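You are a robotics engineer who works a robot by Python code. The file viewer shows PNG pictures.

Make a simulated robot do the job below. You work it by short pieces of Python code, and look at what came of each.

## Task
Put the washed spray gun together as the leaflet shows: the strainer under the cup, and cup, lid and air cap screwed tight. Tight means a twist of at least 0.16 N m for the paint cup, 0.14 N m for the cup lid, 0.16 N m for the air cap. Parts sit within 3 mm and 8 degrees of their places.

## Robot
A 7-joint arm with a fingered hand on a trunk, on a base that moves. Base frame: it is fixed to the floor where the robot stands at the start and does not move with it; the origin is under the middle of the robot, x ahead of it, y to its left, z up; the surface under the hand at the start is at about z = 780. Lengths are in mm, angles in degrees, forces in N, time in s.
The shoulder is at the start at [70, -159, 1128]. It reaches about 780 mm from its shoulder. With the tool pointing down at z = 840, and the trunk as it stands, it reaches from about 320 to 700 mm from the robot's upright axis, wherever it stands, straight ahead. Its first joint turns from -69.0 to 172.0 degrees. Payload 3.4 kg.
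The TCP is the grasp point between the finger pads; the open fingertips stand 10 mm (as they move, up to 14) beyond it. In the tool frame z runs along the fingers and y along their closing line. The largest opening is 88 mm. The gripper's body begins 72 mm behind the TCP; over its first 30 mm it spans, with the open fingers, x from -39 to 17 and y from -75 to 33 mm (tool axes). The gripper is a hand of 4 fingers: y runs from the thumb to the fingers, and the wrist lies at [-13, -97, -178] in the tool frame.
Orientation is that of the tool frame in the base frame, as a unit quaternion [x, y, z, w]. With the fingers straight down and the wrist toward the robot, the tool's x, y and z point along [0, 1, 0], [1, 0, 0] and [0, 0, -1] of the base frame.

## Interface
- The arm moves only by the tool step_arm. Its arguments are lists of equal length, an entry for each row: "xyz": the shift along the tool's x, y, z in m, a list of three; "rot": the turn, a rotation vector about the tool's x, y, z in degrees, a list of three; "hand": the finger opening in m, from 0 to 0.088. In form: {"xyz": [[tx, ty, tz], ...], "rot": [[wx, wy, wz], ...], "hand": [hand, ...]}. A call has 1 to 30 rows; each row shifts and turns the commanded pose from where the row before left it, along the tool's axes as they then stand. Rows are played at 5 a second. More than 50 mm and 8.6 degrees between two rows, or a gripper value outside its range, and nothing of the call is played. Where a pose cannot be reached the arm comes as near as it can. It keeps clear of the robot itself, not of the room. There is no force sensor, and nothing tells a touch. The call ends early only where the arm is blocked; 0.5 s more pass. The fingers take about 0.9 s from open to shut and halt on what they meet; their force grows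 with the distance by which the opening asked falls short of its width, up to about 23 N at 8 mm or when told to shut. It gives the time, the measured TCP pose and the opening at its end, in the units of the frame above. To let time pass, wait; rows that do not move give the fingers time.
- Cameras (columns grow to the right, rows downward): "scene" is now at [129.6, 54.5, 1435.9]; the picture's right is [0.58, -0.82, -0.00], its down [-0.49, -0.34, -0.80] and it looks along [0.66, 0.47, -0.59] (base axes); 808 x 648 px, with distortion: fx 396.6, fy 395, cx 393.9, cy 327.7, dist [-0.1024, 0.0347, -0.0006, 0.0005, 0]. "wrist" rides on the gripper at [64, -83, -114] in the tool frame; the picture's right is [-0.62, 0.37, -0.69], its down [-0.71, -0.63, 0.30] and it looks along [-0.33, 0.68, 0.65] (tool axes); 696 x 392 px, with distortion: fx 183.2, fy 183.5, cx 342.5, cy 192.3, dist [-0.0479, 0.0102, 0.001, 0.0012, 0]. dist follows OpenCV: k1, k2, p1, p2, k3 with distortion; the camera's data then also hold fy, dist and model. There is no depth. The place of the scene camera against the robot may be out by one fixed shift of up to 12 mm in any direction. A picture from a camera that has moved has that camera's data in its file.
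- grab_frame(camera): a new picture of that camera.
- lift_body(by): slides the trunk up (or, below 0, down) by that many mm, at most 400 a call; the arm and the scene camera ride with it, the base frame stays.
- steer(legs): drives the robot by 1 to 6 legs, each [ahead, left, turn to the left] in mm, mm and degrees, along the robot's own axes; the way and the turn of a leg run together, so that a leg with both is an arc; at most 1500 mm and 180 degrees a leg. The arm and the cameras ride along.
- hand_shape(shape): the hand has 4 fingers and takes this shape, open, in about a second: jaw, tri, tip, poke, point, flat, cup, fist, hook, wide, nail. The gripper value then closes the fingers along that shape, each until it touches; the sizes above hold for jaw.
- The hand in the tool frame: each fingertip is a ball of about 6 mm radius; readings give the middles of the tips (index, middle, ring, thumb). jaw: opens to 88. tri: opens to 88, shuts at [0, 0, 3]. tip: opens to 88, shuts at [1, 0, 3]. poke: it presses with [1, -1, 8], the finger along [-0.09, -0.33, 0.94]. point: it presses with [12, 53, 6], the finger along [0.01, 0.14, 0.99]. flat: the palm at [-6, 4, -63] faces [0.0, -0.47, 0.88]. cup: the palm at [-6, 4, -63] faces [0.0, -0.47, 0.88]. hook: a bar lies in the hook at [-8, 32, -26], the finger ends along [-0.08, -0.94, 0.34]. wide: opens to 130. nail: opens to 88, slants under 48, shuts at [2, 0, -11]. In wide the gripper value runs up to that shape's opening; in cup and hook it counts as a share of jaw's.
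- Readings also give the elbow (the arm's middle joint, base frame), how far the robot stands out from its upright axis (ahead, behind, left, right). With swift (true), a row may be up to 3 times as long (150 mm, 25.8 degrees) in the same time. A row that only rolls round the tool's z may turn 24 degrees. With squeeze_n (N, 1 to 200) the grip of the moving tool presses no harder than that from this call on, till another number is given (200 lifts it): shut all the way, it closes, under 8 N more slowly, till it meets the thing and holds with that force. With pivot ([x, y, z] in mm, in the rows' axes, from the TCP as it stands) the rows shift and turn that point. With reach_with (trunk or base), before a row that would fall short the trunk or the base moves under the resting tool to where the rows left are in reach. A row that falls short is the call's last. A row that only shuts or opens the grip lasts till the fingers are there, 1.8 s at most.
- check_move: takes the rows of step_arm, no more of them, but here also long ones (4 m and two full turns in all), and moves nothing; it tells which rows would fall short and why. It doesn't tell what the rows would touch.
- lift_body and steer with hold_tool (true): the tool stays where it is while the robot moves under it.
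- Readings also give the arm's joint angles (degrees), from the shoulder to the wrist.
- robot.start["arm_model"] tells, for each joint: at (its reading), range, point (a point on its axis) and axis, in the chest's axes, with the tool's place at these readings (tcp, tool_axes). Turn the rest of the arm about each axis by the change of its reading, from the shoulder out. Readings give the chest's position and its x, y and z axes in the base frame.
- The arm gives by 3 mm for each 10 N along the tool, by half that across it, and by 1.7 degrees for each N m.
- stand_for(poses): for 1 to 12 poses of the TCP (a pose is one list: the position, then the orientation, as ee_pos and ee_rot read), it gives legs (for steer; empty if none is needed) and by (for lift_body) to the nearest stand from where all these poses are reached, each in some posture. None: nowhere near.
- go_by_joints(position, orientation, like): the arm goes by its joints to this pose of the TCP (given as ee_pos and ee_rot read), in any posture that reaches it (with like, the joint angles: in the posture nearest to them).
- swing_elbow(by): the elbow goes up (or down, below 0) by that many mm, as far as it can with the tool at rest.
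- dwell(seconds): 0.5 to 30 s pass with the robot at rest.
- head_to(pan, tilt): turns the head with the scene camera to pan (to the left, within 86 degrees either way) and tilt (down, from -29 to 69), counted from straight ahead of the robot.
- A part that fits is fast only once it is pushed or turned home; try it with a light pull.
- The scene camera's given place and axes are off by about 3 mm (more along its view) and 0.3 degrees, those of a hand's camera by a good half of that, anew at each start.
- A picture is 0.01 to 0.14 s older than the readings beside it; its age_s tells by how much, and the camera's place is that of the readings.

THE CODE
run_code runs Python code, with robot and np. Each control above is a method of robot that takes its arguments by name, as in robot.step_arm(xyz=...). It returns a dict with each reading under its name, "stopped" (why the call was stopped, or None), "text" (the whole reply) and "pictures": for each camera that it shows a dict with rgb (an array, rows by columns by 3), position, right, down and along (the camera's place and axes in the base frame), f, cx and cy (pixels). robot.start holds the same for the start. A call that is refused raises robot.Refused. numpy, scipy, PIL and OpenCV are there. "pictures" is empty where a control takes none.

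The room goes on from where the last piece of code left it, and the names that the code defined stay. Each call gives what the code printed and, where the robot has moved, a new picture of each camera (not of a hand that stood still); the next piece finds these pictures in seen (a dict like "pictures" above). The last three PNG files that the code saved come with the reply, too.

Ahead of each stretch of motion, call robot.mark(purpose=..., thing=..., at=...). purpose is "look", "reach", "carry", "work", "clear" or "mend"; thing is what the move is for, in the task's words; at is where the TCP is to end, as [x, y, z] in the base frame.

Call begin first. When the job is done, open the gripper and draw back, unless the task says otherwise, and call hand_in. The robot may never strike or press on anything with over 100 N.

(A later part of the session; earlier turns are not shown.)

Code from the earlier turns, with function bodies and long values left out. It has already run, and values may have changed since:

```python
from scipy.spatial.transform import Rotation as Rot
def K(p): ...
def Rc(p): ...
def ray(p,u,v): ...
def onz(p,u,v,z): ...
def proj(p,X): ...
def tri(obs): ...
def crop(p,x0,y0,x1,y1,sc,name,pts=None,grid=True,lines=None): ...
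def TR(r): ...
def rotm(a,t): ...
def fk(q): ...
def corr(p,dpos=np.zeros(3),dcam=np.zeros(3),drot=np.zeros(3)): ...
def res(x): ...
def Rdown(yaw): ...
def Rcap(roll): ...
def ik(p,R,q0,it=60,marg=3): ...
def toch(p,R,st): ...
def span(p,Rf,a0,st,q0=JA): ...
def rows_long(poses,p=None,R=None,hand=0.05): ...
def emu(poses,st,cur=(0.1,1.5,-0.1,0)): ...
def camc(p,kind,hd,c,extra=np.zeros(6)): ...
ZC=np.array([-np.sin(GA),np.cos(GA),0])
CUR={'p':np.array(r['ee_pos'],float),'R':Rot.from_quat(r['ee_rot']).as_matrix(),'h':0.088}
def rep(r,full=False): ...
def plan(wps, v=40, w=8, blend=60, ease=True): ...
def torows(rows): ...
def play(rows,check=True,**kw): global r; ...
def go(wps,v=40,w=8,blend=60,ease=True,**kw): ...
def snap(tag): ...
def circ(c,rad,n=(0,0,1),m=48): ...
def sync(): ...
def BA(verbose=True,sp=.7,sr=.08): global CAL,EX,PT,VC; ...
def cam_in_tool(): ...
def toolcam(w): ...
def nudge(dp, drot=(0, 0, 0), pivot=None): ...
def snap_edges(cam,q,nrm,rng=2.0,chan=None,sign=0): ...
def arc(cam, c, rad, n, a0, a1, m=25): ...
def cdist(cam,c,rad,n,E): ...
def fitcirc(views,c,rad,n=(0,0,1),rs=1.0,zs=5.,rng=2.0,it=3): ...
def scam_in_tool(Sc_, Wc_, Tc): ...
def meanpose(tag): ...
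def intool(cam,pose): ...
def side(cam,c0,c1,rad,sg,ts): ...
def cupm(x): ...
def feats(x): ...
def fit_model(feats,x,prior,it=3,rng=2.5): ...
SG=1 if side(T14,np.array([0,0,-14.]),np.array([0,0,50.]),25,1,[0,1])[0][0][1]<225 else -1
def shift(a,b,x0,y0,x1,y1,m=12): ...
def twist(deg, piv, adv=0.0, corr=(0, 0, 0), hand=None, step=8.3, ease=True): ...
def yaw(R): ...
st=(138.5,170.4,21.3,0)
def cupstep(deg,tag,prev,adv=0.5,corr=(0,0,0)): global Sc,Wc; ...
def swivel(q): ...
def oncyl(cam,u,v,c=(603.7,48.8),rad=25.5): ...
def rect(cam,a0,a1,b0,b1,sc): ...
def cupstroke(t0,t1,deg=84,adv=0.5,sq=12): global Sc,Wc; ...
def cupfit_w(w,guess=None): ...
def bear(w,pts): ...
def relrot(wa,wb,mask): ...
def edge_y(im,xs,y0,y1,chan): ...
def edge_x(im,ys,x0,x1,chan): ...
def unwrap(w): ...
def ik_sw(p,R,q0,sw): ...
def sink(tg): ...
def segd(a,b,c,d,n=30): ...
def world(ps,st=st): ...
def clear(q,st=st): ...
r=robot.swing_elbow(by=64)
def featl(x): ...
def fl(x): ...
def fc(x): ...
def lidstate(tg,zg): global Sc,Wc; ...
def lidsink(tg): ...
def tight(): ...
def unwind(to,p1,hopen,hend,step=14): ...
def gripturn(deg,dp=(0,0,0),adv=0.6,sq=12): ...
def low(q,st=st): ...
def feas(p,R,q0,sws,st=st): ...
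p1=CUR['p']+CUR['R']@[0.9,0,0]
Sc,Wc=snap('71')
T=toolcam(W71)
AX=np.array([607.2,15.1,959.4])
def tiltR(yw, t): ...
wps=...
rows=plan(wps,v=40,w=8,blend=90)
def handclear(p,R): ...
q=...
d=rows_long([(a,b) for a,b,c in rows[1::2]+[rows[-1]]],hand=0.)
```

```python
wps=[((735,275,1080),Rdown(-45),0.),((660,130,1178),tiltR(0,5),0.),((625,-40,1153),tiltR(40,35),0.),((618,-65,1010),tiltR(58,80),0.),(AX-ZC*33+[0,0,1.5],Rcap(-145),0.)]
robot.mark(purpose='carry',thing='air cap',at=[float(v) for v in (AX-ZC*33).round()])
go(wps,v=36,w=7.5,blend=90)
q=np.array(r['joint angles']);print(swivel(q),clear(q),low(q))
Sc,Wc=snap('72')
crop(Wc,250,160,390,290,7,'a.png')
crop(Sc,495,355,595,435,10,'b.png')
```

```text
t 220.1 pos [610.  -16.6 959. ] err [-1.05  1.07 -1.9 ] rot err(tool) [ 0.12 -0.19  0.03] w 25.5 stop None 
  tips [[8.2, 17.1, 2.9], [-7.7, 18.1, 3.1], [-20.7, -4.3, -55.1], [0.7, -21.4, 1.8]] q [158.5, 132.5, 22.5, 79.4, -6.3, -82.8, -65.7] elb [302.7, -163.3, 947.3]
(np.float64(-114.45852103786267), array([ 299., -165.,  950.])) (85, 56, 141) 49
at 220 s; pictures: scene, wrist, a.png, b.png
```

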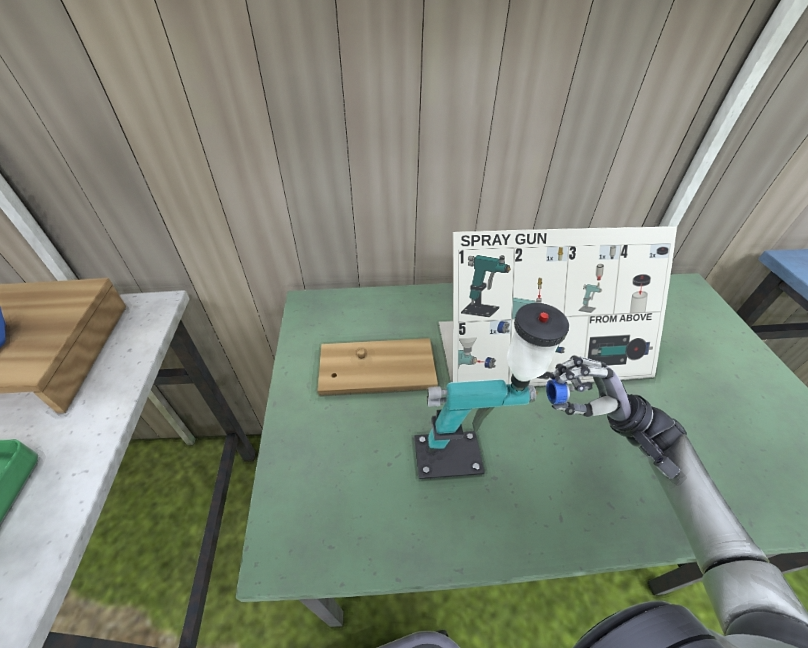

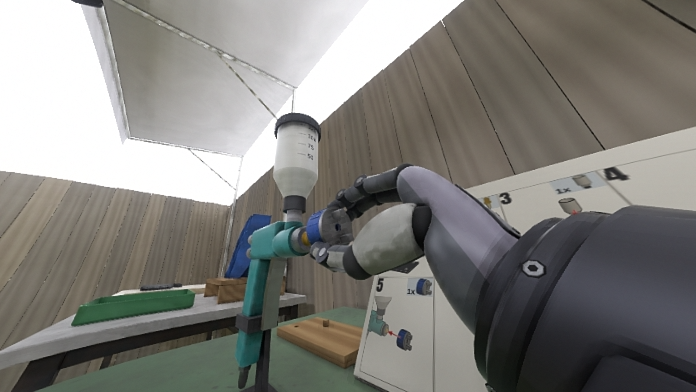

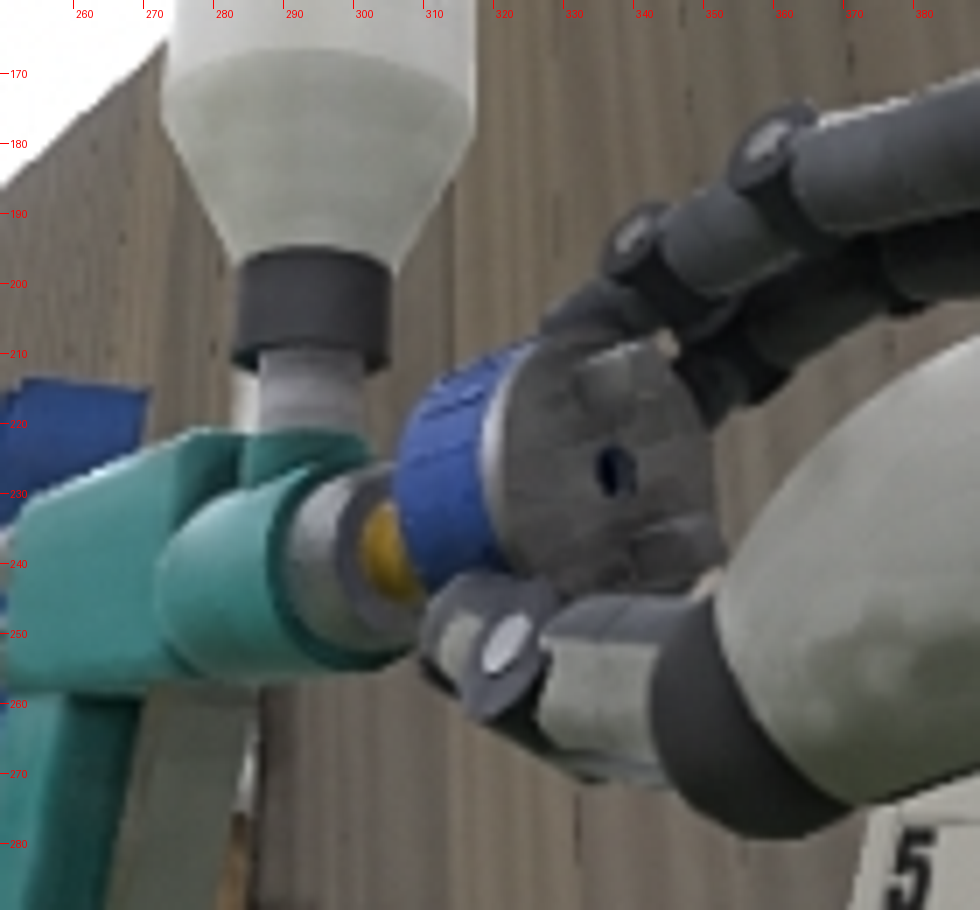

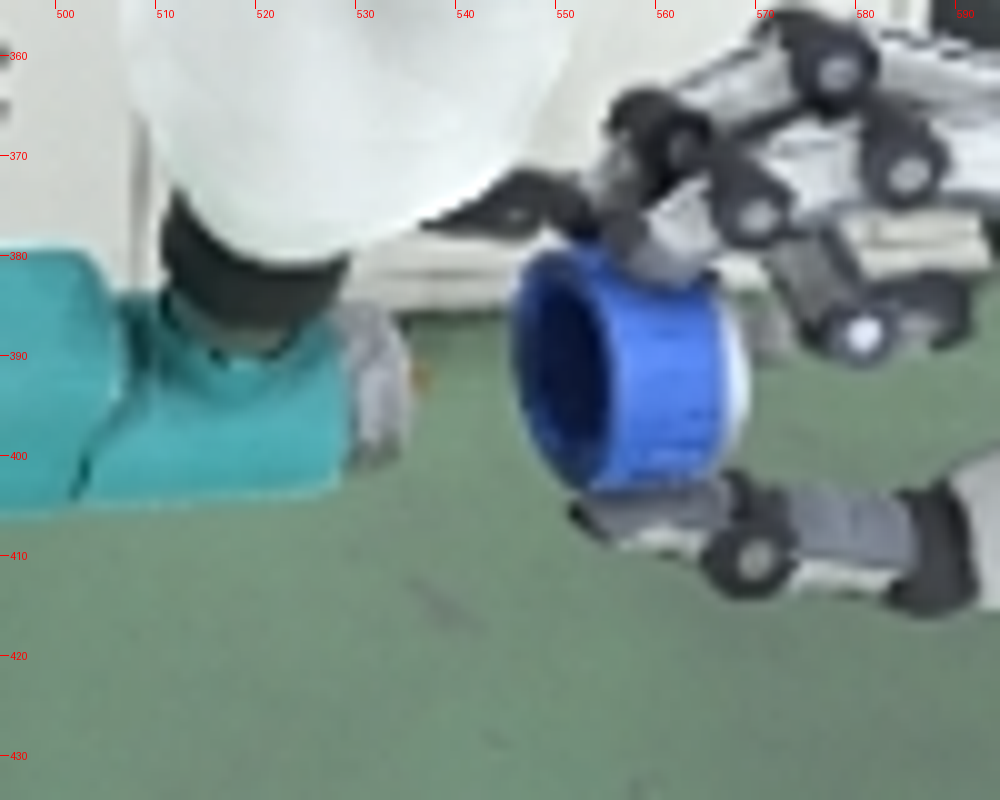

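```python
pm,Rm_=meanpose('72');print(pm,Rm_[:,2])
def cyl(c,rad,n,l): return [circ(c,rad,n),circ(np.array(c)+np.array(n)*l,rad,n)]
cb=pm+Rm_@[0.3,-1,11]
L=cyl(cb,17,Rm_[:,2],-16)+cyl(AX+ZC*6,12,ZC,9)+cyl(AX+ZC*15,15.5,ZC,28)
crop(Wc,265,200,360,265,11,'a.png',lines=L,pts=[AX])
crop(Sc,500,370,580,415,13,'b.png',lines=L,pts=[AX])
crop(Wc,265,100,335,170,12,'c.png')
```

```text
[610.72 -15.64 958.63] [-0.12  0.99 -0.  ]
at 220 s; pictures: a.png, b.png, c.png
```

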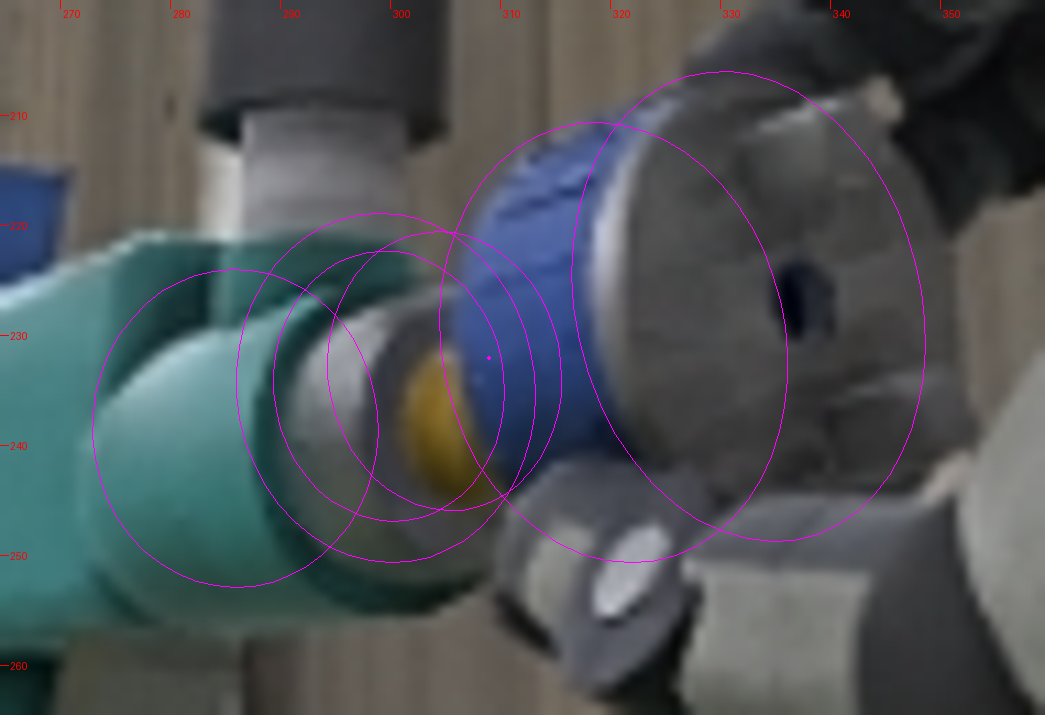

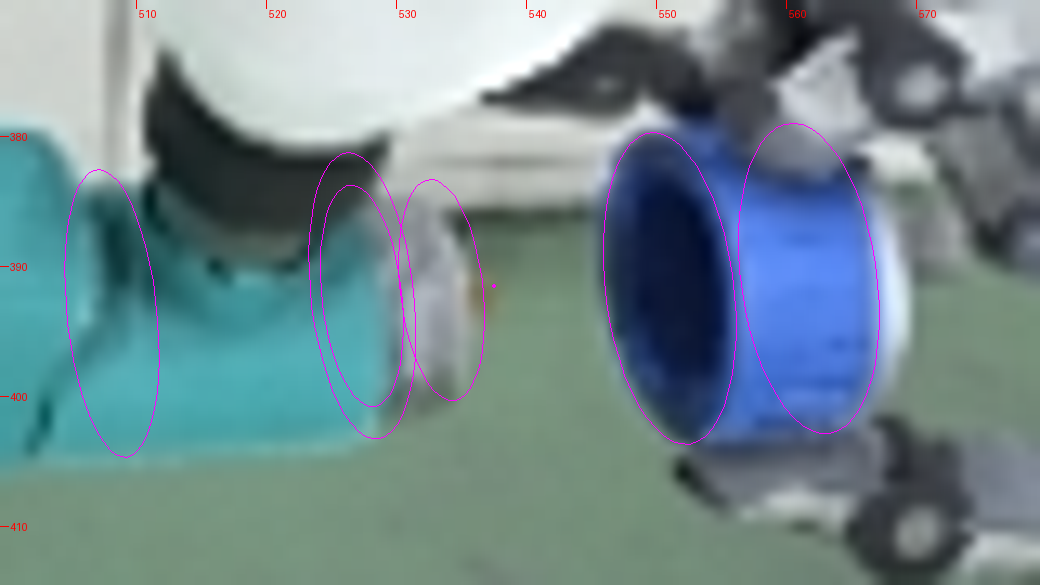

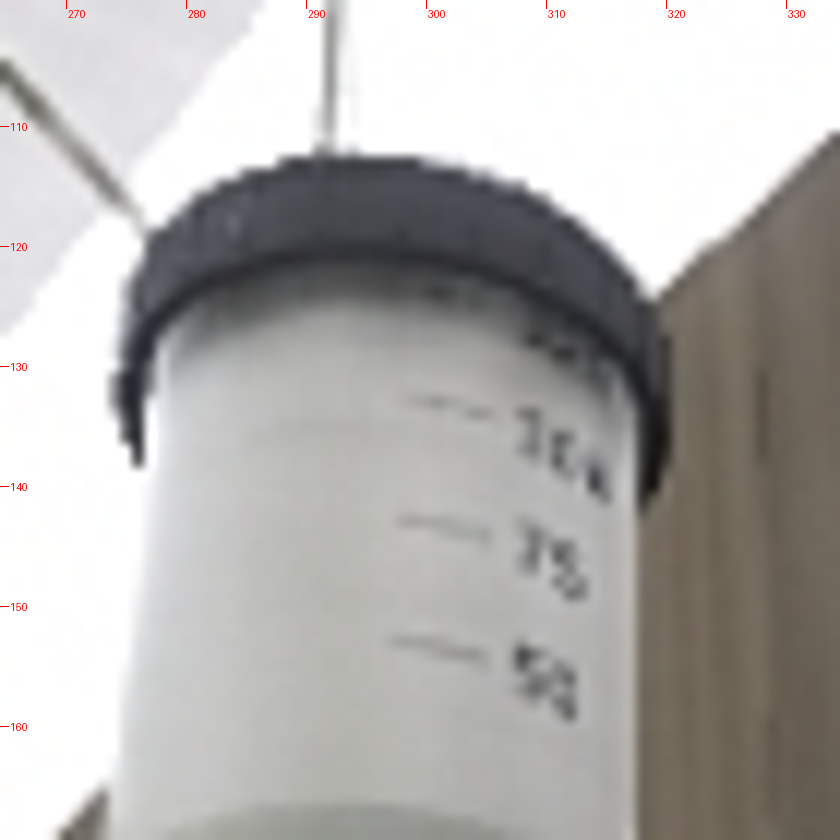

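```python
XC=np.cross(ZC,[0,0,1.]);UP=np.array([0,0,1.]);print(XC)
def nozm(x):
    n=ZC+XC*x[6]+UP*x[7];n/=np.linalg.norm(n);c=AX+XC*x[0]+UP*x[1]+ZC*x[2];return c,n
def fe_noz(x):
    c,n=nozm(x);rt,lt,rh=x[3:6];c1=c+n*lt
    return [('c',Wc,c,rt,130,230),('c',Wc,c1,rt,100,235),('c',Wc,c1,rh,70,230),('c',Wc,c,x[8],110,235),
            ('s',Wc,c1,c1+n*26,rh,SG[0],np.linspace(.15,.9,10)),('s',Wc,c1,c1+n*26,rh,-SG[0],np.linspace(.25,.7,6)),
            ('c',Sc,c,rt,-85,-30),('c',Sc,c,rt,20,85),('c',Sc,c1,rh,-20,70),('s',Sc,c1,c1+n*45,rh,SG[1],np.linspace(.05,.5,12))],n
SG=[1,1]
x0=np.array([2.5,-3,6.5,12,10,14.5,0,0,6.5])
c,n=nozm(x0)
for cam in (Wc,Sc):print([side(cam,c,c+n*20,14,sg,[0,1])[0][0] for sg in (1,-1)])
L=cyl(c,12,n,10)+cyl(c+n*10,14.5,n,26)+[circ(c,6.5,n)]
crop(Wc,265,200,360,265,11,'a.png',lines=L)
crop(Sc,500,370,580,415,13,'b.png',lines=L)
```

```text
[ 0.99  0.12 -0.  ]
[array([302.73, 222.52]), array([308.69, 251.47])]
[array([531.04, 381.76]), array([533.16, 401.47])]
at 220 s; pictures: a.png, b.png
```

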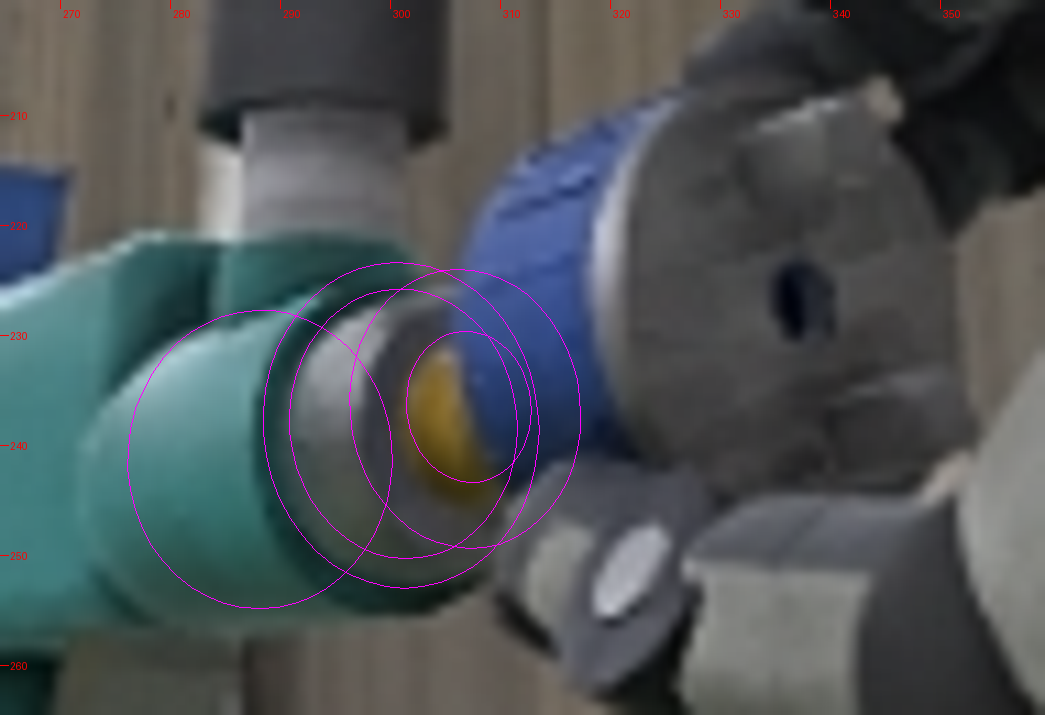

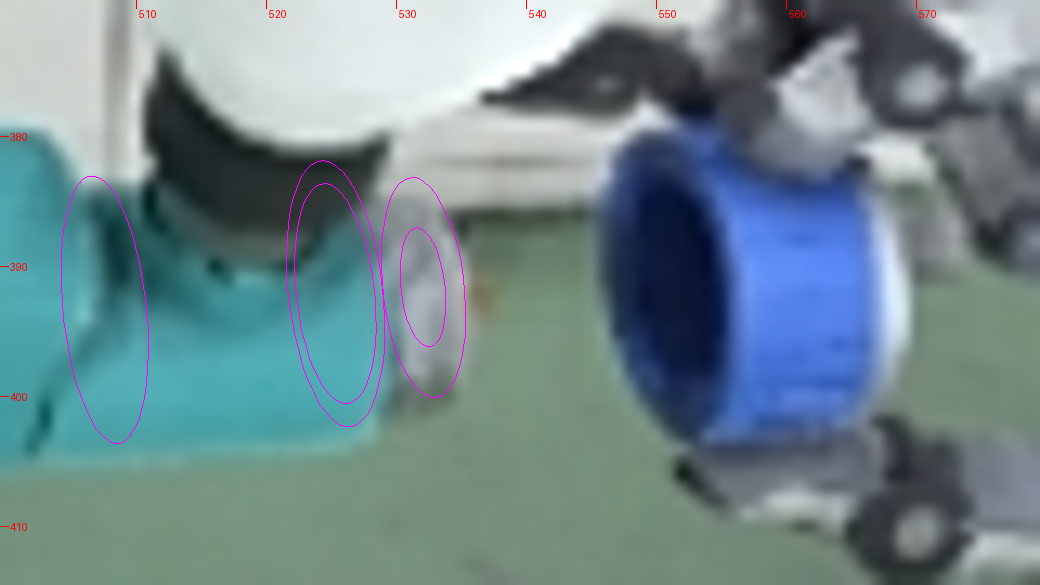

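```python
SG=[-1,-1]
x0=np.array([2.8,-4.6,6.5,12,11,15,0,0,6.5])
xn=fit_model(fe_noz,x0,np.array([4,4,4,1,2,1.5,.02,.01,1.]),it=4,rng=2.0);print(xn)
cn,nn=nozm(xn);print(cn,nn)
def capm(x):
    n=Rm_[:,2]+XC*x[6]+UP*x[7];n/=np.linalg.norm(n);c=cb+XC*x[0]+UP*x[1]+ZC*x[2];return c,n
def fe_cap(x):
    c,n=capm(x);rc,lc,ri=x[3:6];c1=c-n*lc;c2=c-n*x[8]
    return [('c',Wc,c,rc,130,235),('c',Wc,c1,rc,140,205),('c',Wc,c2,x[9],140,215),('c',Wc,c2,x[9],-45,5),('c',Wc,c2,3.0,0,360),
            ('s',Wc,c,c1,rc,SGc[0],np.linspace(.1,.9,6)),
            ('c',Sc,c,rc,100,260),('c',Sc,c,ri,-70,70),('c',Sc,c1,rc,-35,60),('c',Sc,c2,x[9],-40,50),('s',Sc,c,c1,rc,SGc[1],np.linspace(.1,.8,6))],n
SGc=[-1,1]
x0=np.array([0.8,-.3,0,17,16,13.5,0,0,19.5,16.3]);c,n=capm(x0)
for cam in (Wc,Sc):print([side(cam,c,c-n*20,17,sg,[0,1])[0][0] for sg in (1,-1)])
xc=fit_model(fe_cap,x0,np.array([4,4,4,1,2,1.5,.04,.04,1.,1.]),it=4,rng=2.0);print(xc)
cc,nc=capm(xc);print(cc,nc)
L=cyl(cn,xn[3],nn,xn[4])+cyl(cn+nn*xn[4],xn[5],nn,26)+[circ(cn,xn[8],nn)]+cyl(cc,xc[3],nc,-xc[4])+[circ(cc,xc[5],nc),circ(cc-nc*xc[8],xc[9],nc),circ(cc-nc*xc[8],3,nc)]
crop(Wc,265,200,360,265,11,'a.png',lines=L)
crop(Sc,500,370,580,415,13,'b.png',lines=L)
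d=cn-cc;print('offset XC,UP,ZC',d@XC,d@UP,d@ZC,'cap in tool',Rm_.T@(cc-pm),Rm_.T@nc)
```

```text
rms 0.4977037390749947 sd [0.19 0.1  0.27 0.13 0.21 0.13 0.01 0.01 0.16]
[ 2.06 -4.94  5.39 11.61 11.1  14.9  -0.05  0.01  7.12]
[608.62  20.69 954.46] [-0.16  0.99  0.01]
[array([324.42, 250.94]), array([315.01, 211.94])]
[array([552.15, 403.31]), array([549.37, 379.4 ])]
rms 0.6194434770612106 sd [0.15 0.15 0.18 0.16 0.31 0.44 0.01 0.01 0.27 0.16]
[ 1.12 -0.79 -0.7  17.22 17.4  16.79  0.03  0.   19.12 16.4 ]
[609.83  -5.38 957.15] [-0.09  1.   -0.  ]
offset XC,UP,ZC 1.8428163037236813 -2.6922769370409014 26.034136447999202 cap in tool [-1.07 -1.   10.3 ] [-0.02  0.02  1.  ]
at 220 s; pictures: a.png, b.png
```

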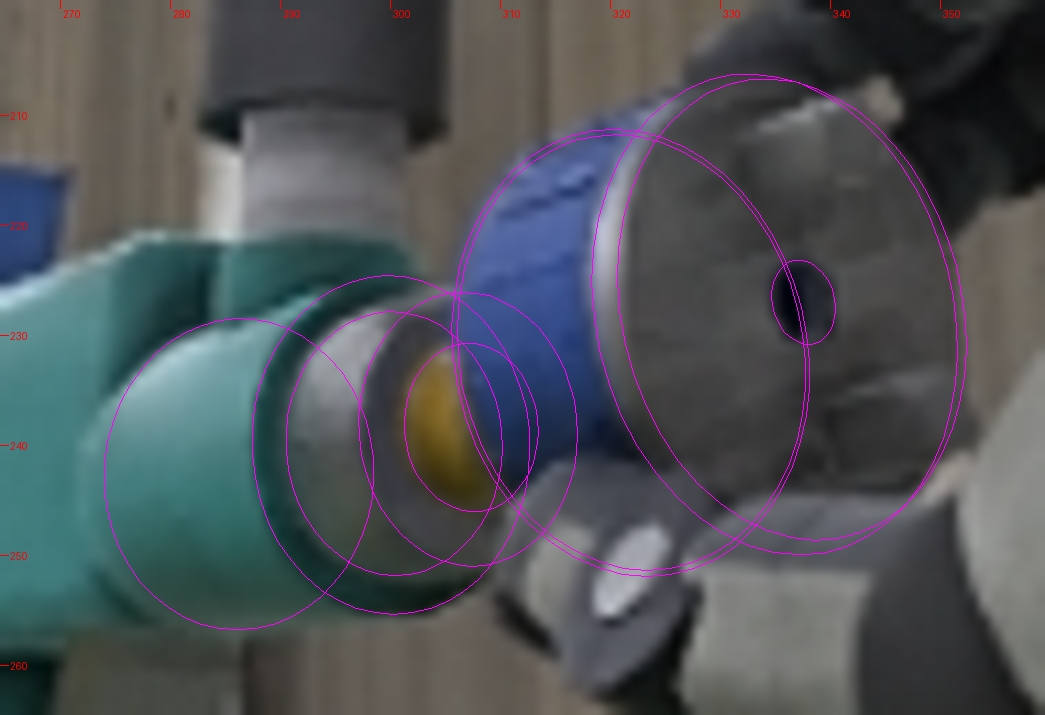

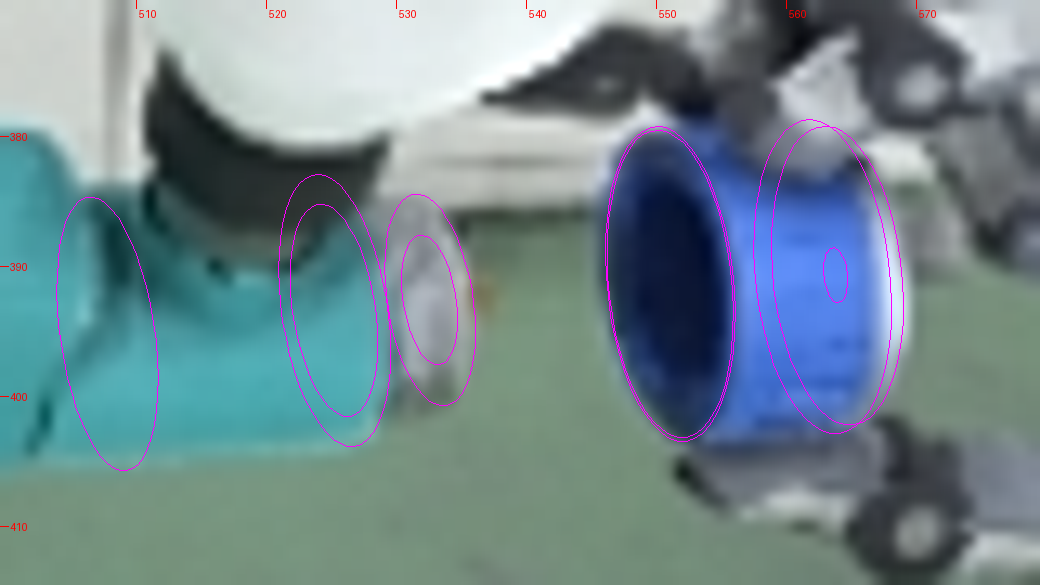

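```python
crop(Sc,410,370,545,485,8,'a.png')
def line_dir(cam,p0,p1,z,rng=2):
    p0=np.array(p0,float);p1=np.array(p1,float);q=p0+(p1-p0)*np.linspace(0,1,25)[:,None];t=(p1-p0)/np.linalg.norm(p1-p0);nr=np.tile([t[1],-t[0]],(25,1))
    E=snap_edges(cam,q,nr,rng)[0];P=np.array([onz(cam,u,v,z) for u,v in E]);A=np.polyfit(P[:,1],P[:,0],1);return np.degrees(np.arctan(-A[0])),np.std(P[:,0]-np.polyval(A,P[:,1])),P[0].round(1),P[-1].round(1)
print(line_dir(Sc,(421,478.5),(481,474),780))
print(line_dir(Sc,(450,382.5),(499,379.5),972))
print(line_dir(Sc,(477,407),(526,403.5),950))
print(line_dir(Sc,(325,393.5),(432,388),780))
```

```text
(np.float64(6.196070282119579), np.float64(2.618507184386269), array([551.2, 171.4, 780. ]), array([564.5,  70.9, 780. ]))
(np.float64(6.474504185555923), np.float64(0.46365945656377366), array([610.2, 140.3, 972. ]), array([617. ,  71.1, 972. ]))
(np.float64(7.5450936539352025), np.float64(0.9680161759520446), array([583.3, 101.6, 950. ]), array([591.4,  31.9, 950. ]))
(np.float64(7.485025548019027), np.float64(3.0350231169467055), array([707. , 357.9, 780. ]), array([738.5, 151.1, 780. ]))
at 220 s; pictures: a.png
```

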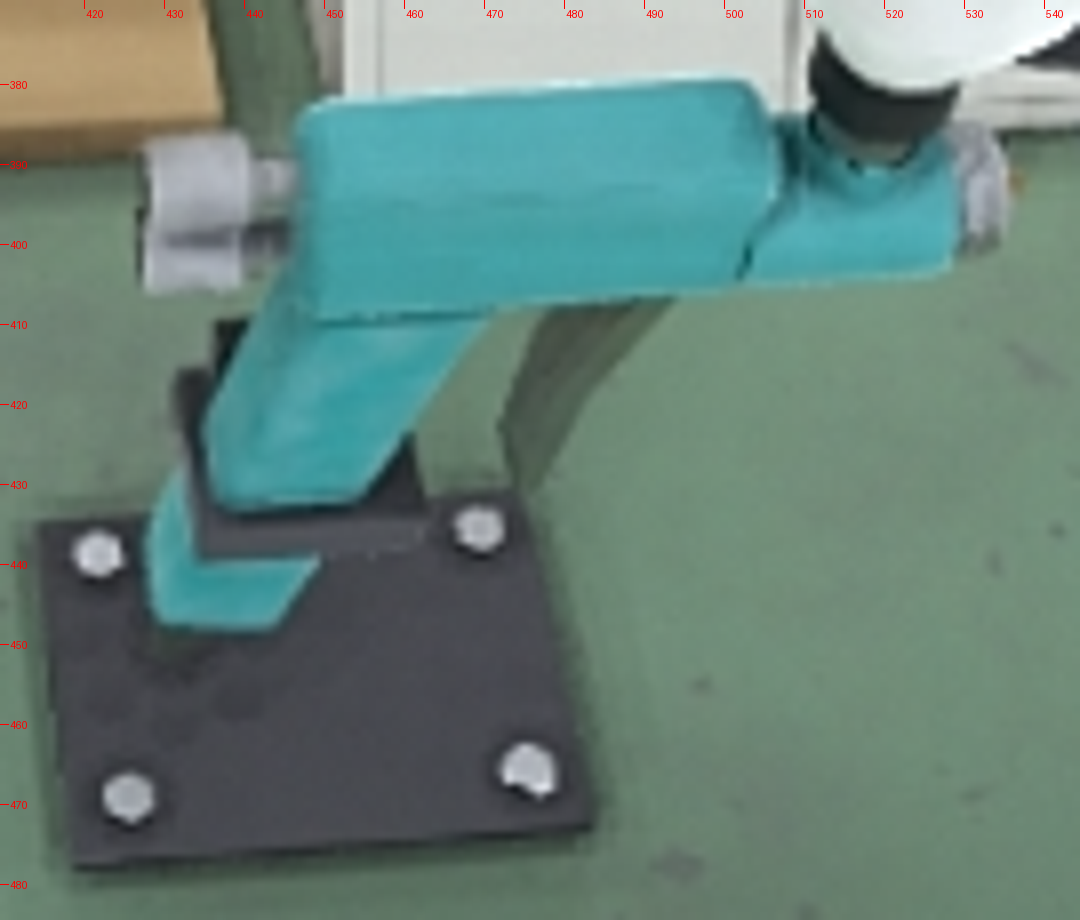

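```python
x0=xn.copy();x0[6:8]=[-.004,0]
xn=fit_model(fe_noz,x0,np.array([4,4,4,1,2,1.5,.003,.002,1.]),it=3,rng=1.5);print(xn)
cn,nn=nozm(xn);print(cn,nn)
def fe_cap(x):
    c,n=capm(x);rc,lc,ri=x[3:6];c1=c-n*lc;c2=c-n*x[8]
    return [('c',Wc,c,rc,130,235),('c',Wc,c1,rc,140,205),('c',Wc,c2,x[9],140,215),('c',Wc,c2,x[9],-45,5),('c',Wc,c2,3.0,0,360),
            ('s',Wc,c,c1,rc,-1,np.linspace(.1,.9,6)),
            ('c',Sc,c,rc,100,260),('c',Sc,c1,rc,-35,60),('c',Sc,c2,x[9],-40,50),('s',Sc,c,c1,rc,1,np.linspace(.1,.8,6))],n
x0=xc.copy();x0[6:8]=0
xc=fit_model(fe_cap,x0,np.array([4,4,4,1,2,1.5,.015,.015,1.,1.]),it=3,rng=1.5);print(xc)
cc,nc=capm(xc);print(cc,nc)
d=cn-cc;print('offset XC,UP,ZC',d@XC,d@UP,d@ZC,'cap in tool',Rm_.T@(cc-pm),Rm_.T@nc)
```

```text
rms 0.5665400630401614 sd [0.19 0.1  0.25 0.15 0.24 0.14 0.   0.   0.16]
[ 1.64 -4.89  4.54 11.51 11.41 14.89 -0.01  0.    7.13]
[608.3   19.8  954.51] [-0.12  0.99  0.  ]
rms 0.6541668829164768 sd [0.16 0.17 0.2  0.17 0.34 1.5  0.01 0.01 0.29 0.18]
[ 0.96 -0.5  -0.94 17.27 16.96 16.79  0.01  0.02 18.74 16.59]
[609.7   -5.63 957.44] [-0.1   0.99  0.02]
offset XC,UP,ZC 1.5784777201360227 -2.9297105037389883 25.419499270780026 cap in tool [-0.78 -0.86 10.07] [0.   0.02 1.  ]
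at 220 s; pictures: none, as the robot has not moved
```

```python
p1=CUR['p']+XC*1.5-UP*2.9+ZC*10;p2=p1+ZC*12
robot.mark(purpose='carry',thing='air cap',at=[float(v) for v in p2.round()])
go([(p1,CUR['R'],0.),(p2,CUR['R'],0.)],v=8,blend=5)
Sc,Wc=snap('73');pm,Rm_=meanpose('73');print(pm)
cb=pm+Rm_@[-.8,-.9,10.1]
x0=xc.copy();x0[:3]=0
def fe_cap(x):
    c,n=capm(x);rc,lc,ri=x[3:6];c1=c-n*lc;c2=c-n*x[8]
    return [('c',Wc,c,rc,130,235),('c',Wc,c1,rc,140,205),('c',Wc,c2,x[9],140,215),('c',Wc,c2,x[9],-45,5),('c',Wc,c2,3.0,0,360),
            ('s',Wc,c,c1,rc,-1,np.linspace(.1,.9,6)),
            ('c',Sc,c,rc,90,150),('c',Sc,c,rc,215,265),('c',Sc,c1,rc,-35,60),('c',Sc,c2,x[9],-40,50),('s',Sc,c,c1,rc,1,np.linspace(.1,.8,6))],n
xc2=fit_model(fe_cap,x0,np.array([3,3,3,.1,.2,.1,.005,.005,.2,.1]),it=3,rng=1.8);cc,nc=capm(xc2);print(xc2,cc)
def fe_noz2(x):
    c,n=nozm(x);rt,lt,rh=x[3:6];c1=c+n*lt
    return [('c',Wc,c1,rt,130,215),('c',Wc,c1,rh,110,220),
            ('s',Wc,c1,c1+n*26,rh,-1,np.linspace(.15,.9,10)),('s',Wc,c1,c1+n*26,rh,1,np.linspace(.25,.7,6)),
            ('c',Sc,c1,rh,-20,70),('s',Sc,c1,c1+n*45,rh,-1,np.linspace(.05,.5,12))],n
xn2=fit_model(fe_noz2,xn.copy(),np.array([3,3,3,.1,.1,.1,.001,.001,.1]),it=3,rng=1.8);cn2,nn=nozm(xn2);print(xn2,cn2)
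d=cn2-cc;print('offset XC,UP,ZC',d@XC,d@UP,d@ZC)
L=cyl(cn2,xn[3],nn,xn[4])+cyl(cn2+nn*xn[4],xn[5],nn,26)+cyl(cc,xc[3],nc,-xc[4])
crop(Wc,265,195,360,260,11,'a.png',lines=L)
crop(Sc,500,370,580,415,13,'b.png',lines=L)
```

```text
t 221.4 pos [609.6   5.4 956.5] err [-0.37  1.05 -1.5 ] rot err(tool) [ 0.19 -0.21  0.22] w 25.5 stop None 
  tips [[8.2, 17.1, 2.9], [-7.7, 18.1, 3.1], [-20.7, -4.3, -55.1], [0.7, -21.4, 1.8]] q [157.0, 131.1, 19.0, 83.1, -3.3, -79.2, -69.8] elb [300.9, -168.3, 951.0]
[609.46   5.55 956.22]
rms 0.6258536629343707 sd [0.11 0.12 0.17 0.08 0.14 0.1  0.   0.   0.16 0.07]
[ 0.13  0.76  0.6  17.31 16.99 16.79  0.01  0.02 18.89 16.6 ] [608.49  16.21 955.74]
rms 0.43238337840446683 sd [0.17 0.11 0.16 0.14 0.1  0.14 0.   0.   0.1 ]
[ 1.06 -4.9   4.78 11.63 11.41 14.63 -0.01  0.    7.13] [607.69  19.97 954.5 ]
offset XC,UP,ZC -0.3547048132678853 -1.2339309632627646 3.828830218906363
at 221 s; pictures: scene, wrist, a.png, b.png
```

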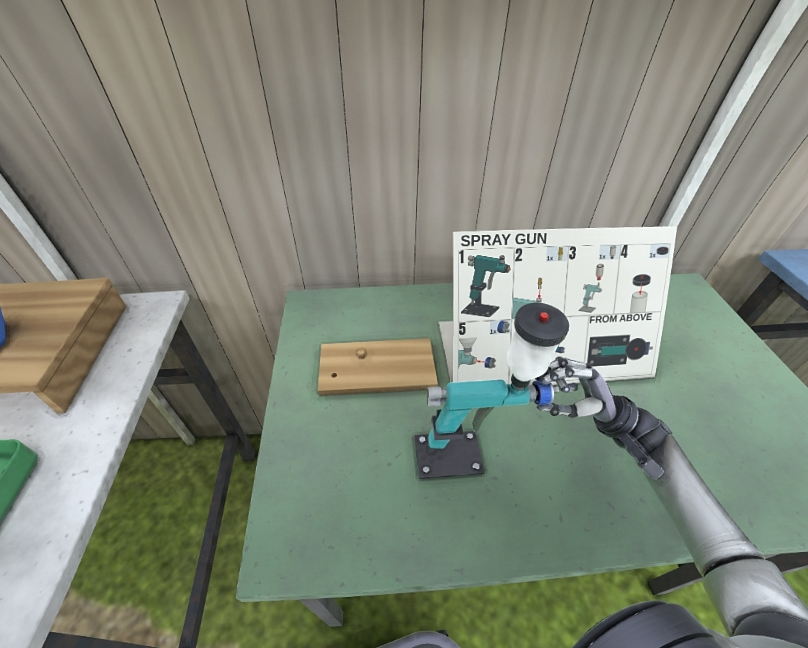

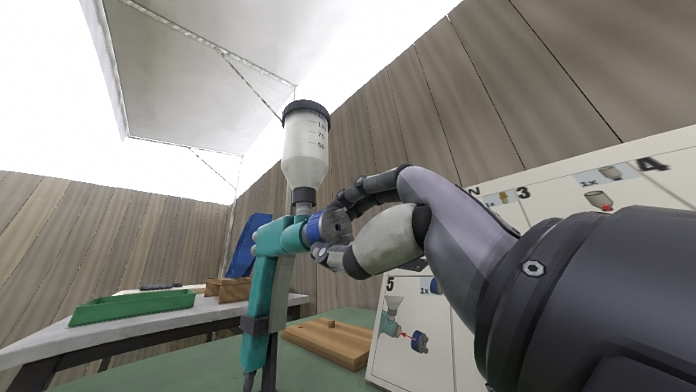

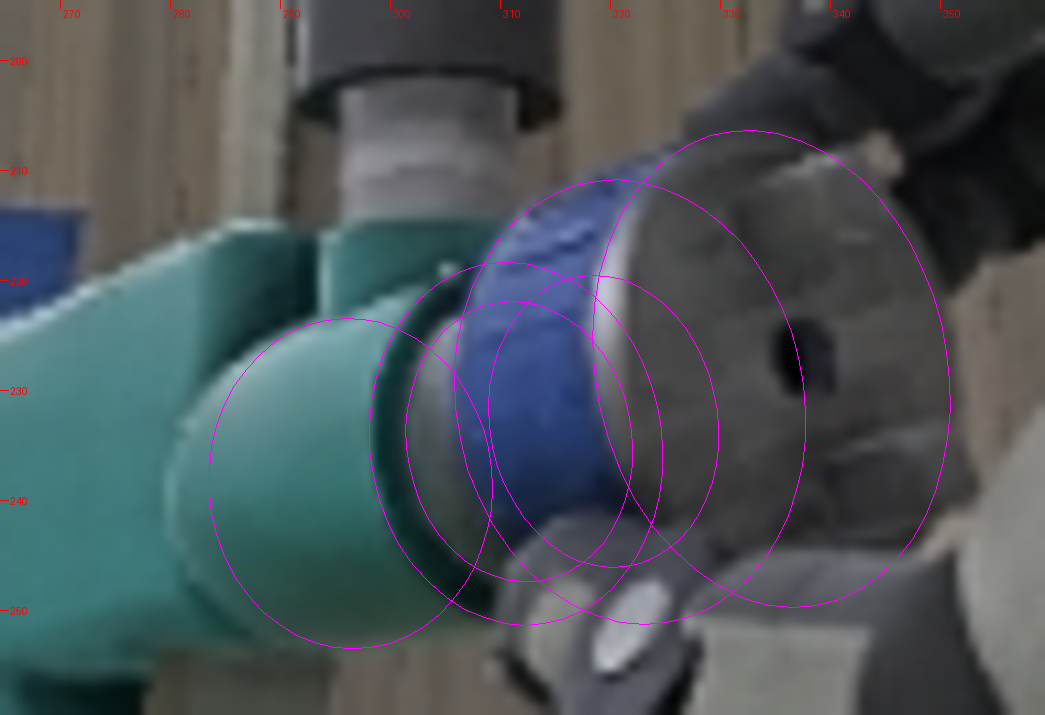

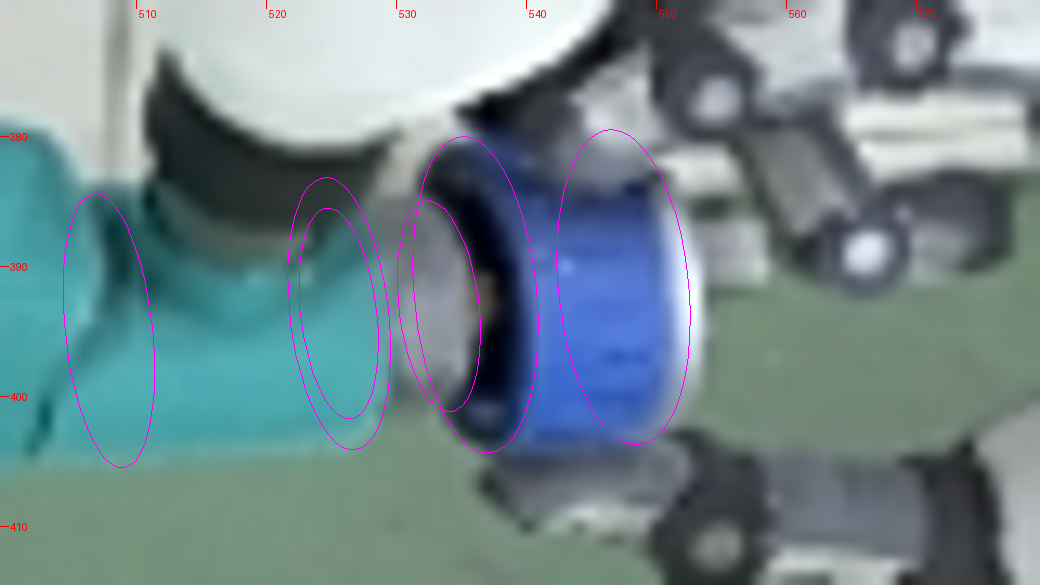

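```python
p1=CUR['p']-UP*1.0-XC*.1+ZC*2;p2=p1+ZC*9
robot.mark(purpose='carry',thing='air cap',at=[float(v) for v in p2.round()])
go([(p1,CUR['R'],0.),(p2,CUR['R'],0.)],v=3,blend=1)
Sc,Wc=snap('74');pm,Rm_=meanpose('74');print(pm)
def capfit(x0=None):
    global cb
    cb=pm+Rm_@[-.8,-.9,10.1]
    x0=xc.copy();x0[:3]=0
    return fit_model(fe_cap,x0,np.array([3,3,3,.1,.2,.1,.005,.005,.2,.1]),it=3,rng=1.8)
xc2=capfit();cc,nc=capm(xc2);print(xc2,cc)
d=cn2-cc;print('offset XC,UP,ZC',d@XC,d@UP,d@ZC)
L=cyl(cn2+nn*xn[4],xn[5],nn,26)+cyl(cc,xc[3],nc,-xc[4])
crop(Wc,265,195,360,260,11,'a.png',lines=L)
crop(Sc,500,370,580,415,13,'b.png',lines=L)
```

```text
t 222.9 pos [608.  15. 955.] err [-0.59 -0.26 -2.  ] rot err(tool) [-0.01 -0.32  0.06] w 25.5 stop None 
  tips [[7.0, 18.1, 3.9], [-7.4, 17.7, 2.8], [-20.7, -4.3, -55.1], [0.7, -21.4, 1.8]] q [156.4, 129.9, 16.8, 84.3, -1.1, -77.9, -72.3] elb [302.6, -169.9, 954.5]
[608.98  15.36 954.62]
rms 0.7704123219487171 sd [0.19 0.19 0.24 0.09 0.35 0.1  0.01 0.01 0.28 0.14]
[ 1.16  0.5   3.37 17.28 20.07 16.79  0.04  0.04 21.68 16.72] [608.73  28.89 953.89]
offset XC,UP,ZC -2.0679167505633957 0.6083579815333451 -8.73476601187278
at 223 s; pictures: scene, wrist, a.png, b.png
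```

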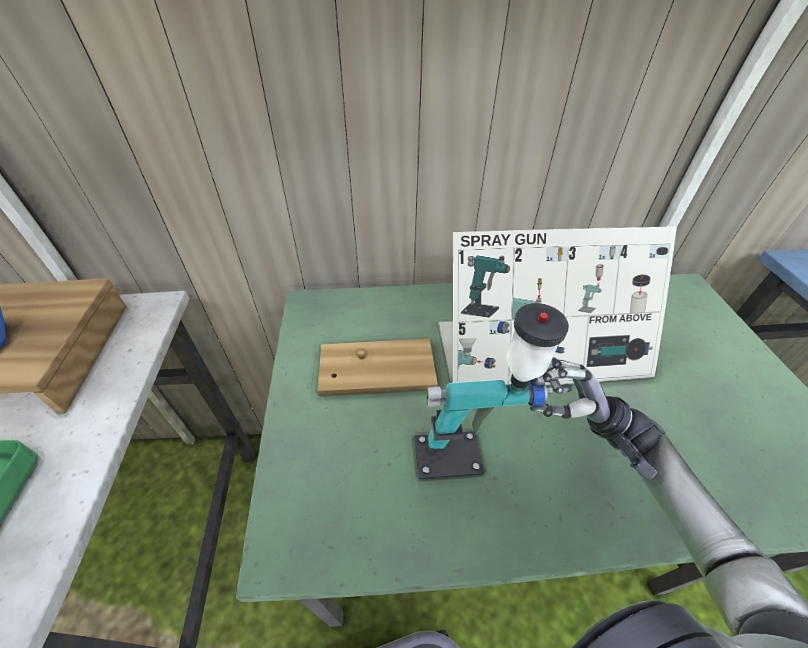

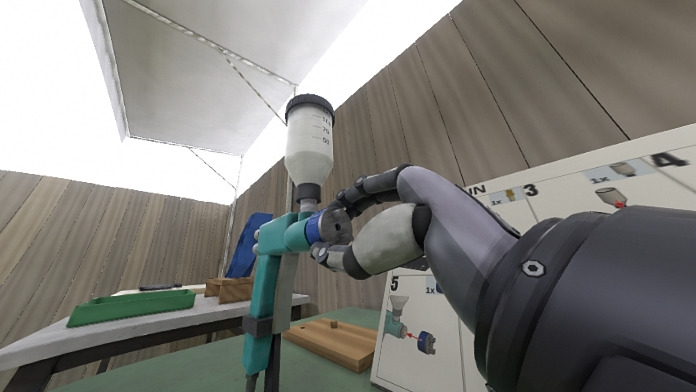

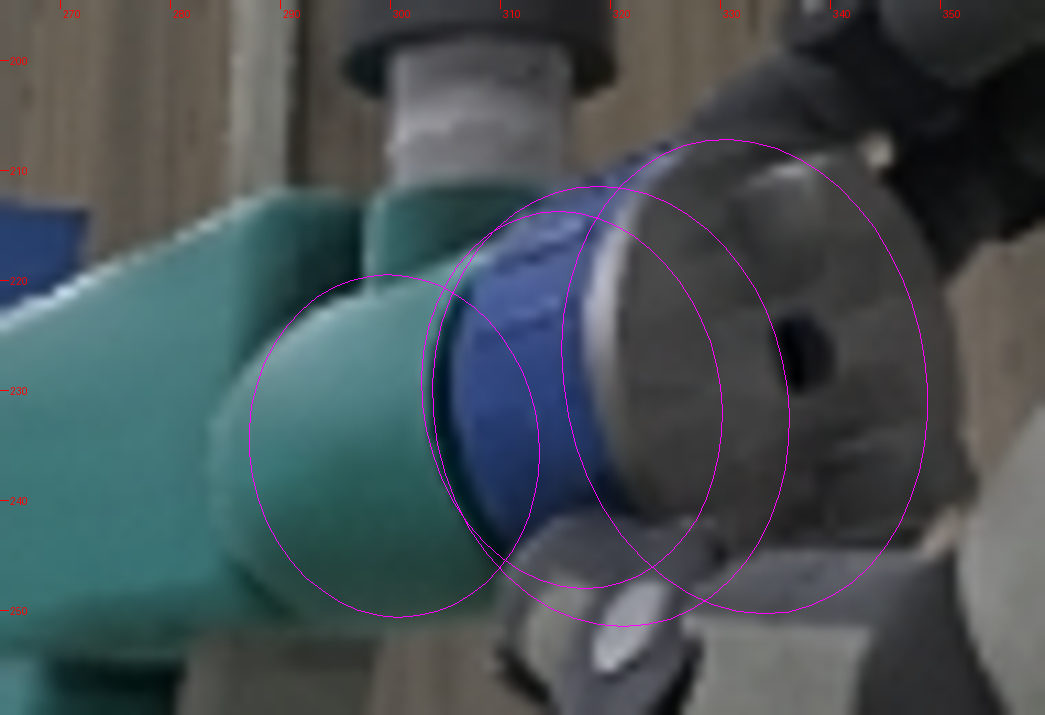

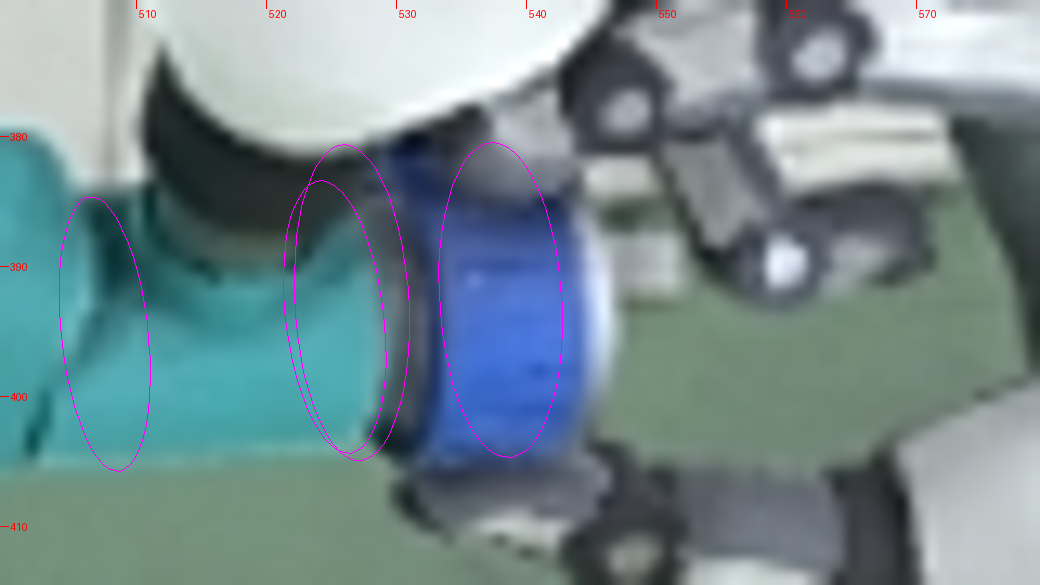

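```python
PIV=(-0.3,-1.0,0.)
def roll(R):
    Q=Rcap(0).T@R;return np.degrees(np.arctan2(Q[1,0],Q[0,0]))
def edge_x(im,rows_,x0,x1,ch):
    v=(im[list(rows_),x0:x1+1].astype(float)@np.array(ch,float)).mean(0);g=np.maximum(np.diff(v),0);i=g.argmax();k=np.arange(len(g));w=np.where(abs(k-i)<=1,g,0);return x0+.5+(w@k)/w.sum()
def capsink(tg):
    im=globals()['S'+tg]['rgb'];a=edge_x(im,range(392,398),538,551,(1,0,0));b=edge_x(im,range(391,396),425,432,(1,0,1));return round(a-b,2)
print(capsink('74'))
C0=dict(CUR);CUR['p']=CUR['p']+ZC*1.3;pre=[(CUR['p'],CUR['R'],0.)]
full=twist(215,PIV,adv=.9,hand=0.)
rows=pre+twist(100,PIV,adv=.4,hand=0.);CUR.update(C0)
print(robot.check_move(**torows((pre+full)[:30]))['text'],[round(roll(x[1])) for x in (pre+full)[:30]])
robot.mark(purpose='work',thing='air cap',at=[608,18,955])
play(rows,squeeze_n=14)
q=np.array(r['joint angles']);print(roll(CUR['R']),swivel(q),clear(q),low(q),tight())
Sc,Wc=snap('75');print(capsink('75'))
crop(Wc,275,185,370,265,10,'a.png')
crop(Sc,500,365,580,425,12,'b.png')
```

```text
116.78
every row is in reach
fingertips at the last pose, as now bent (base frame): [[592.0, 19.0, 941.0], [588.0, 18.0, 954.0], [610.0, -38.0, 975.0], [627.0, 22.0, 960.0]] [-145, -141, -133, -124, -116, -108, -100, -91, -83, -75, -66, -58, -50, -42, -33, -25, -17, -9, 0, 8, 16, 25, 33, 41, 49, 58, 66, 70]
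t 226.4 pos [607.9  16.5 953.4] err [-1.08 -0.52 -2.11] rot err(tool) [-0.28  0.08 -0.31] w 25.6 stop None 
  tips [[7.0, 18.1, 3.9], [-7.8, 17.0, 2.6], [-20.7, -4.3, -55.1], [0.7, -21.4, 1.8]] q [77.4, 111.8, 77.6, 109.7, -15.7, -43.9, 28.6] elb [287.2, -229.0, 1134.9]
-45.000000000000014 (np.float64(-72.14896032598408), array([ 286., -231., 1139.])) (50, 24, 172) 165 -1.0999999999999999
113.79
at 226 s; pictures: scene, wrist, a.png, b.png
```

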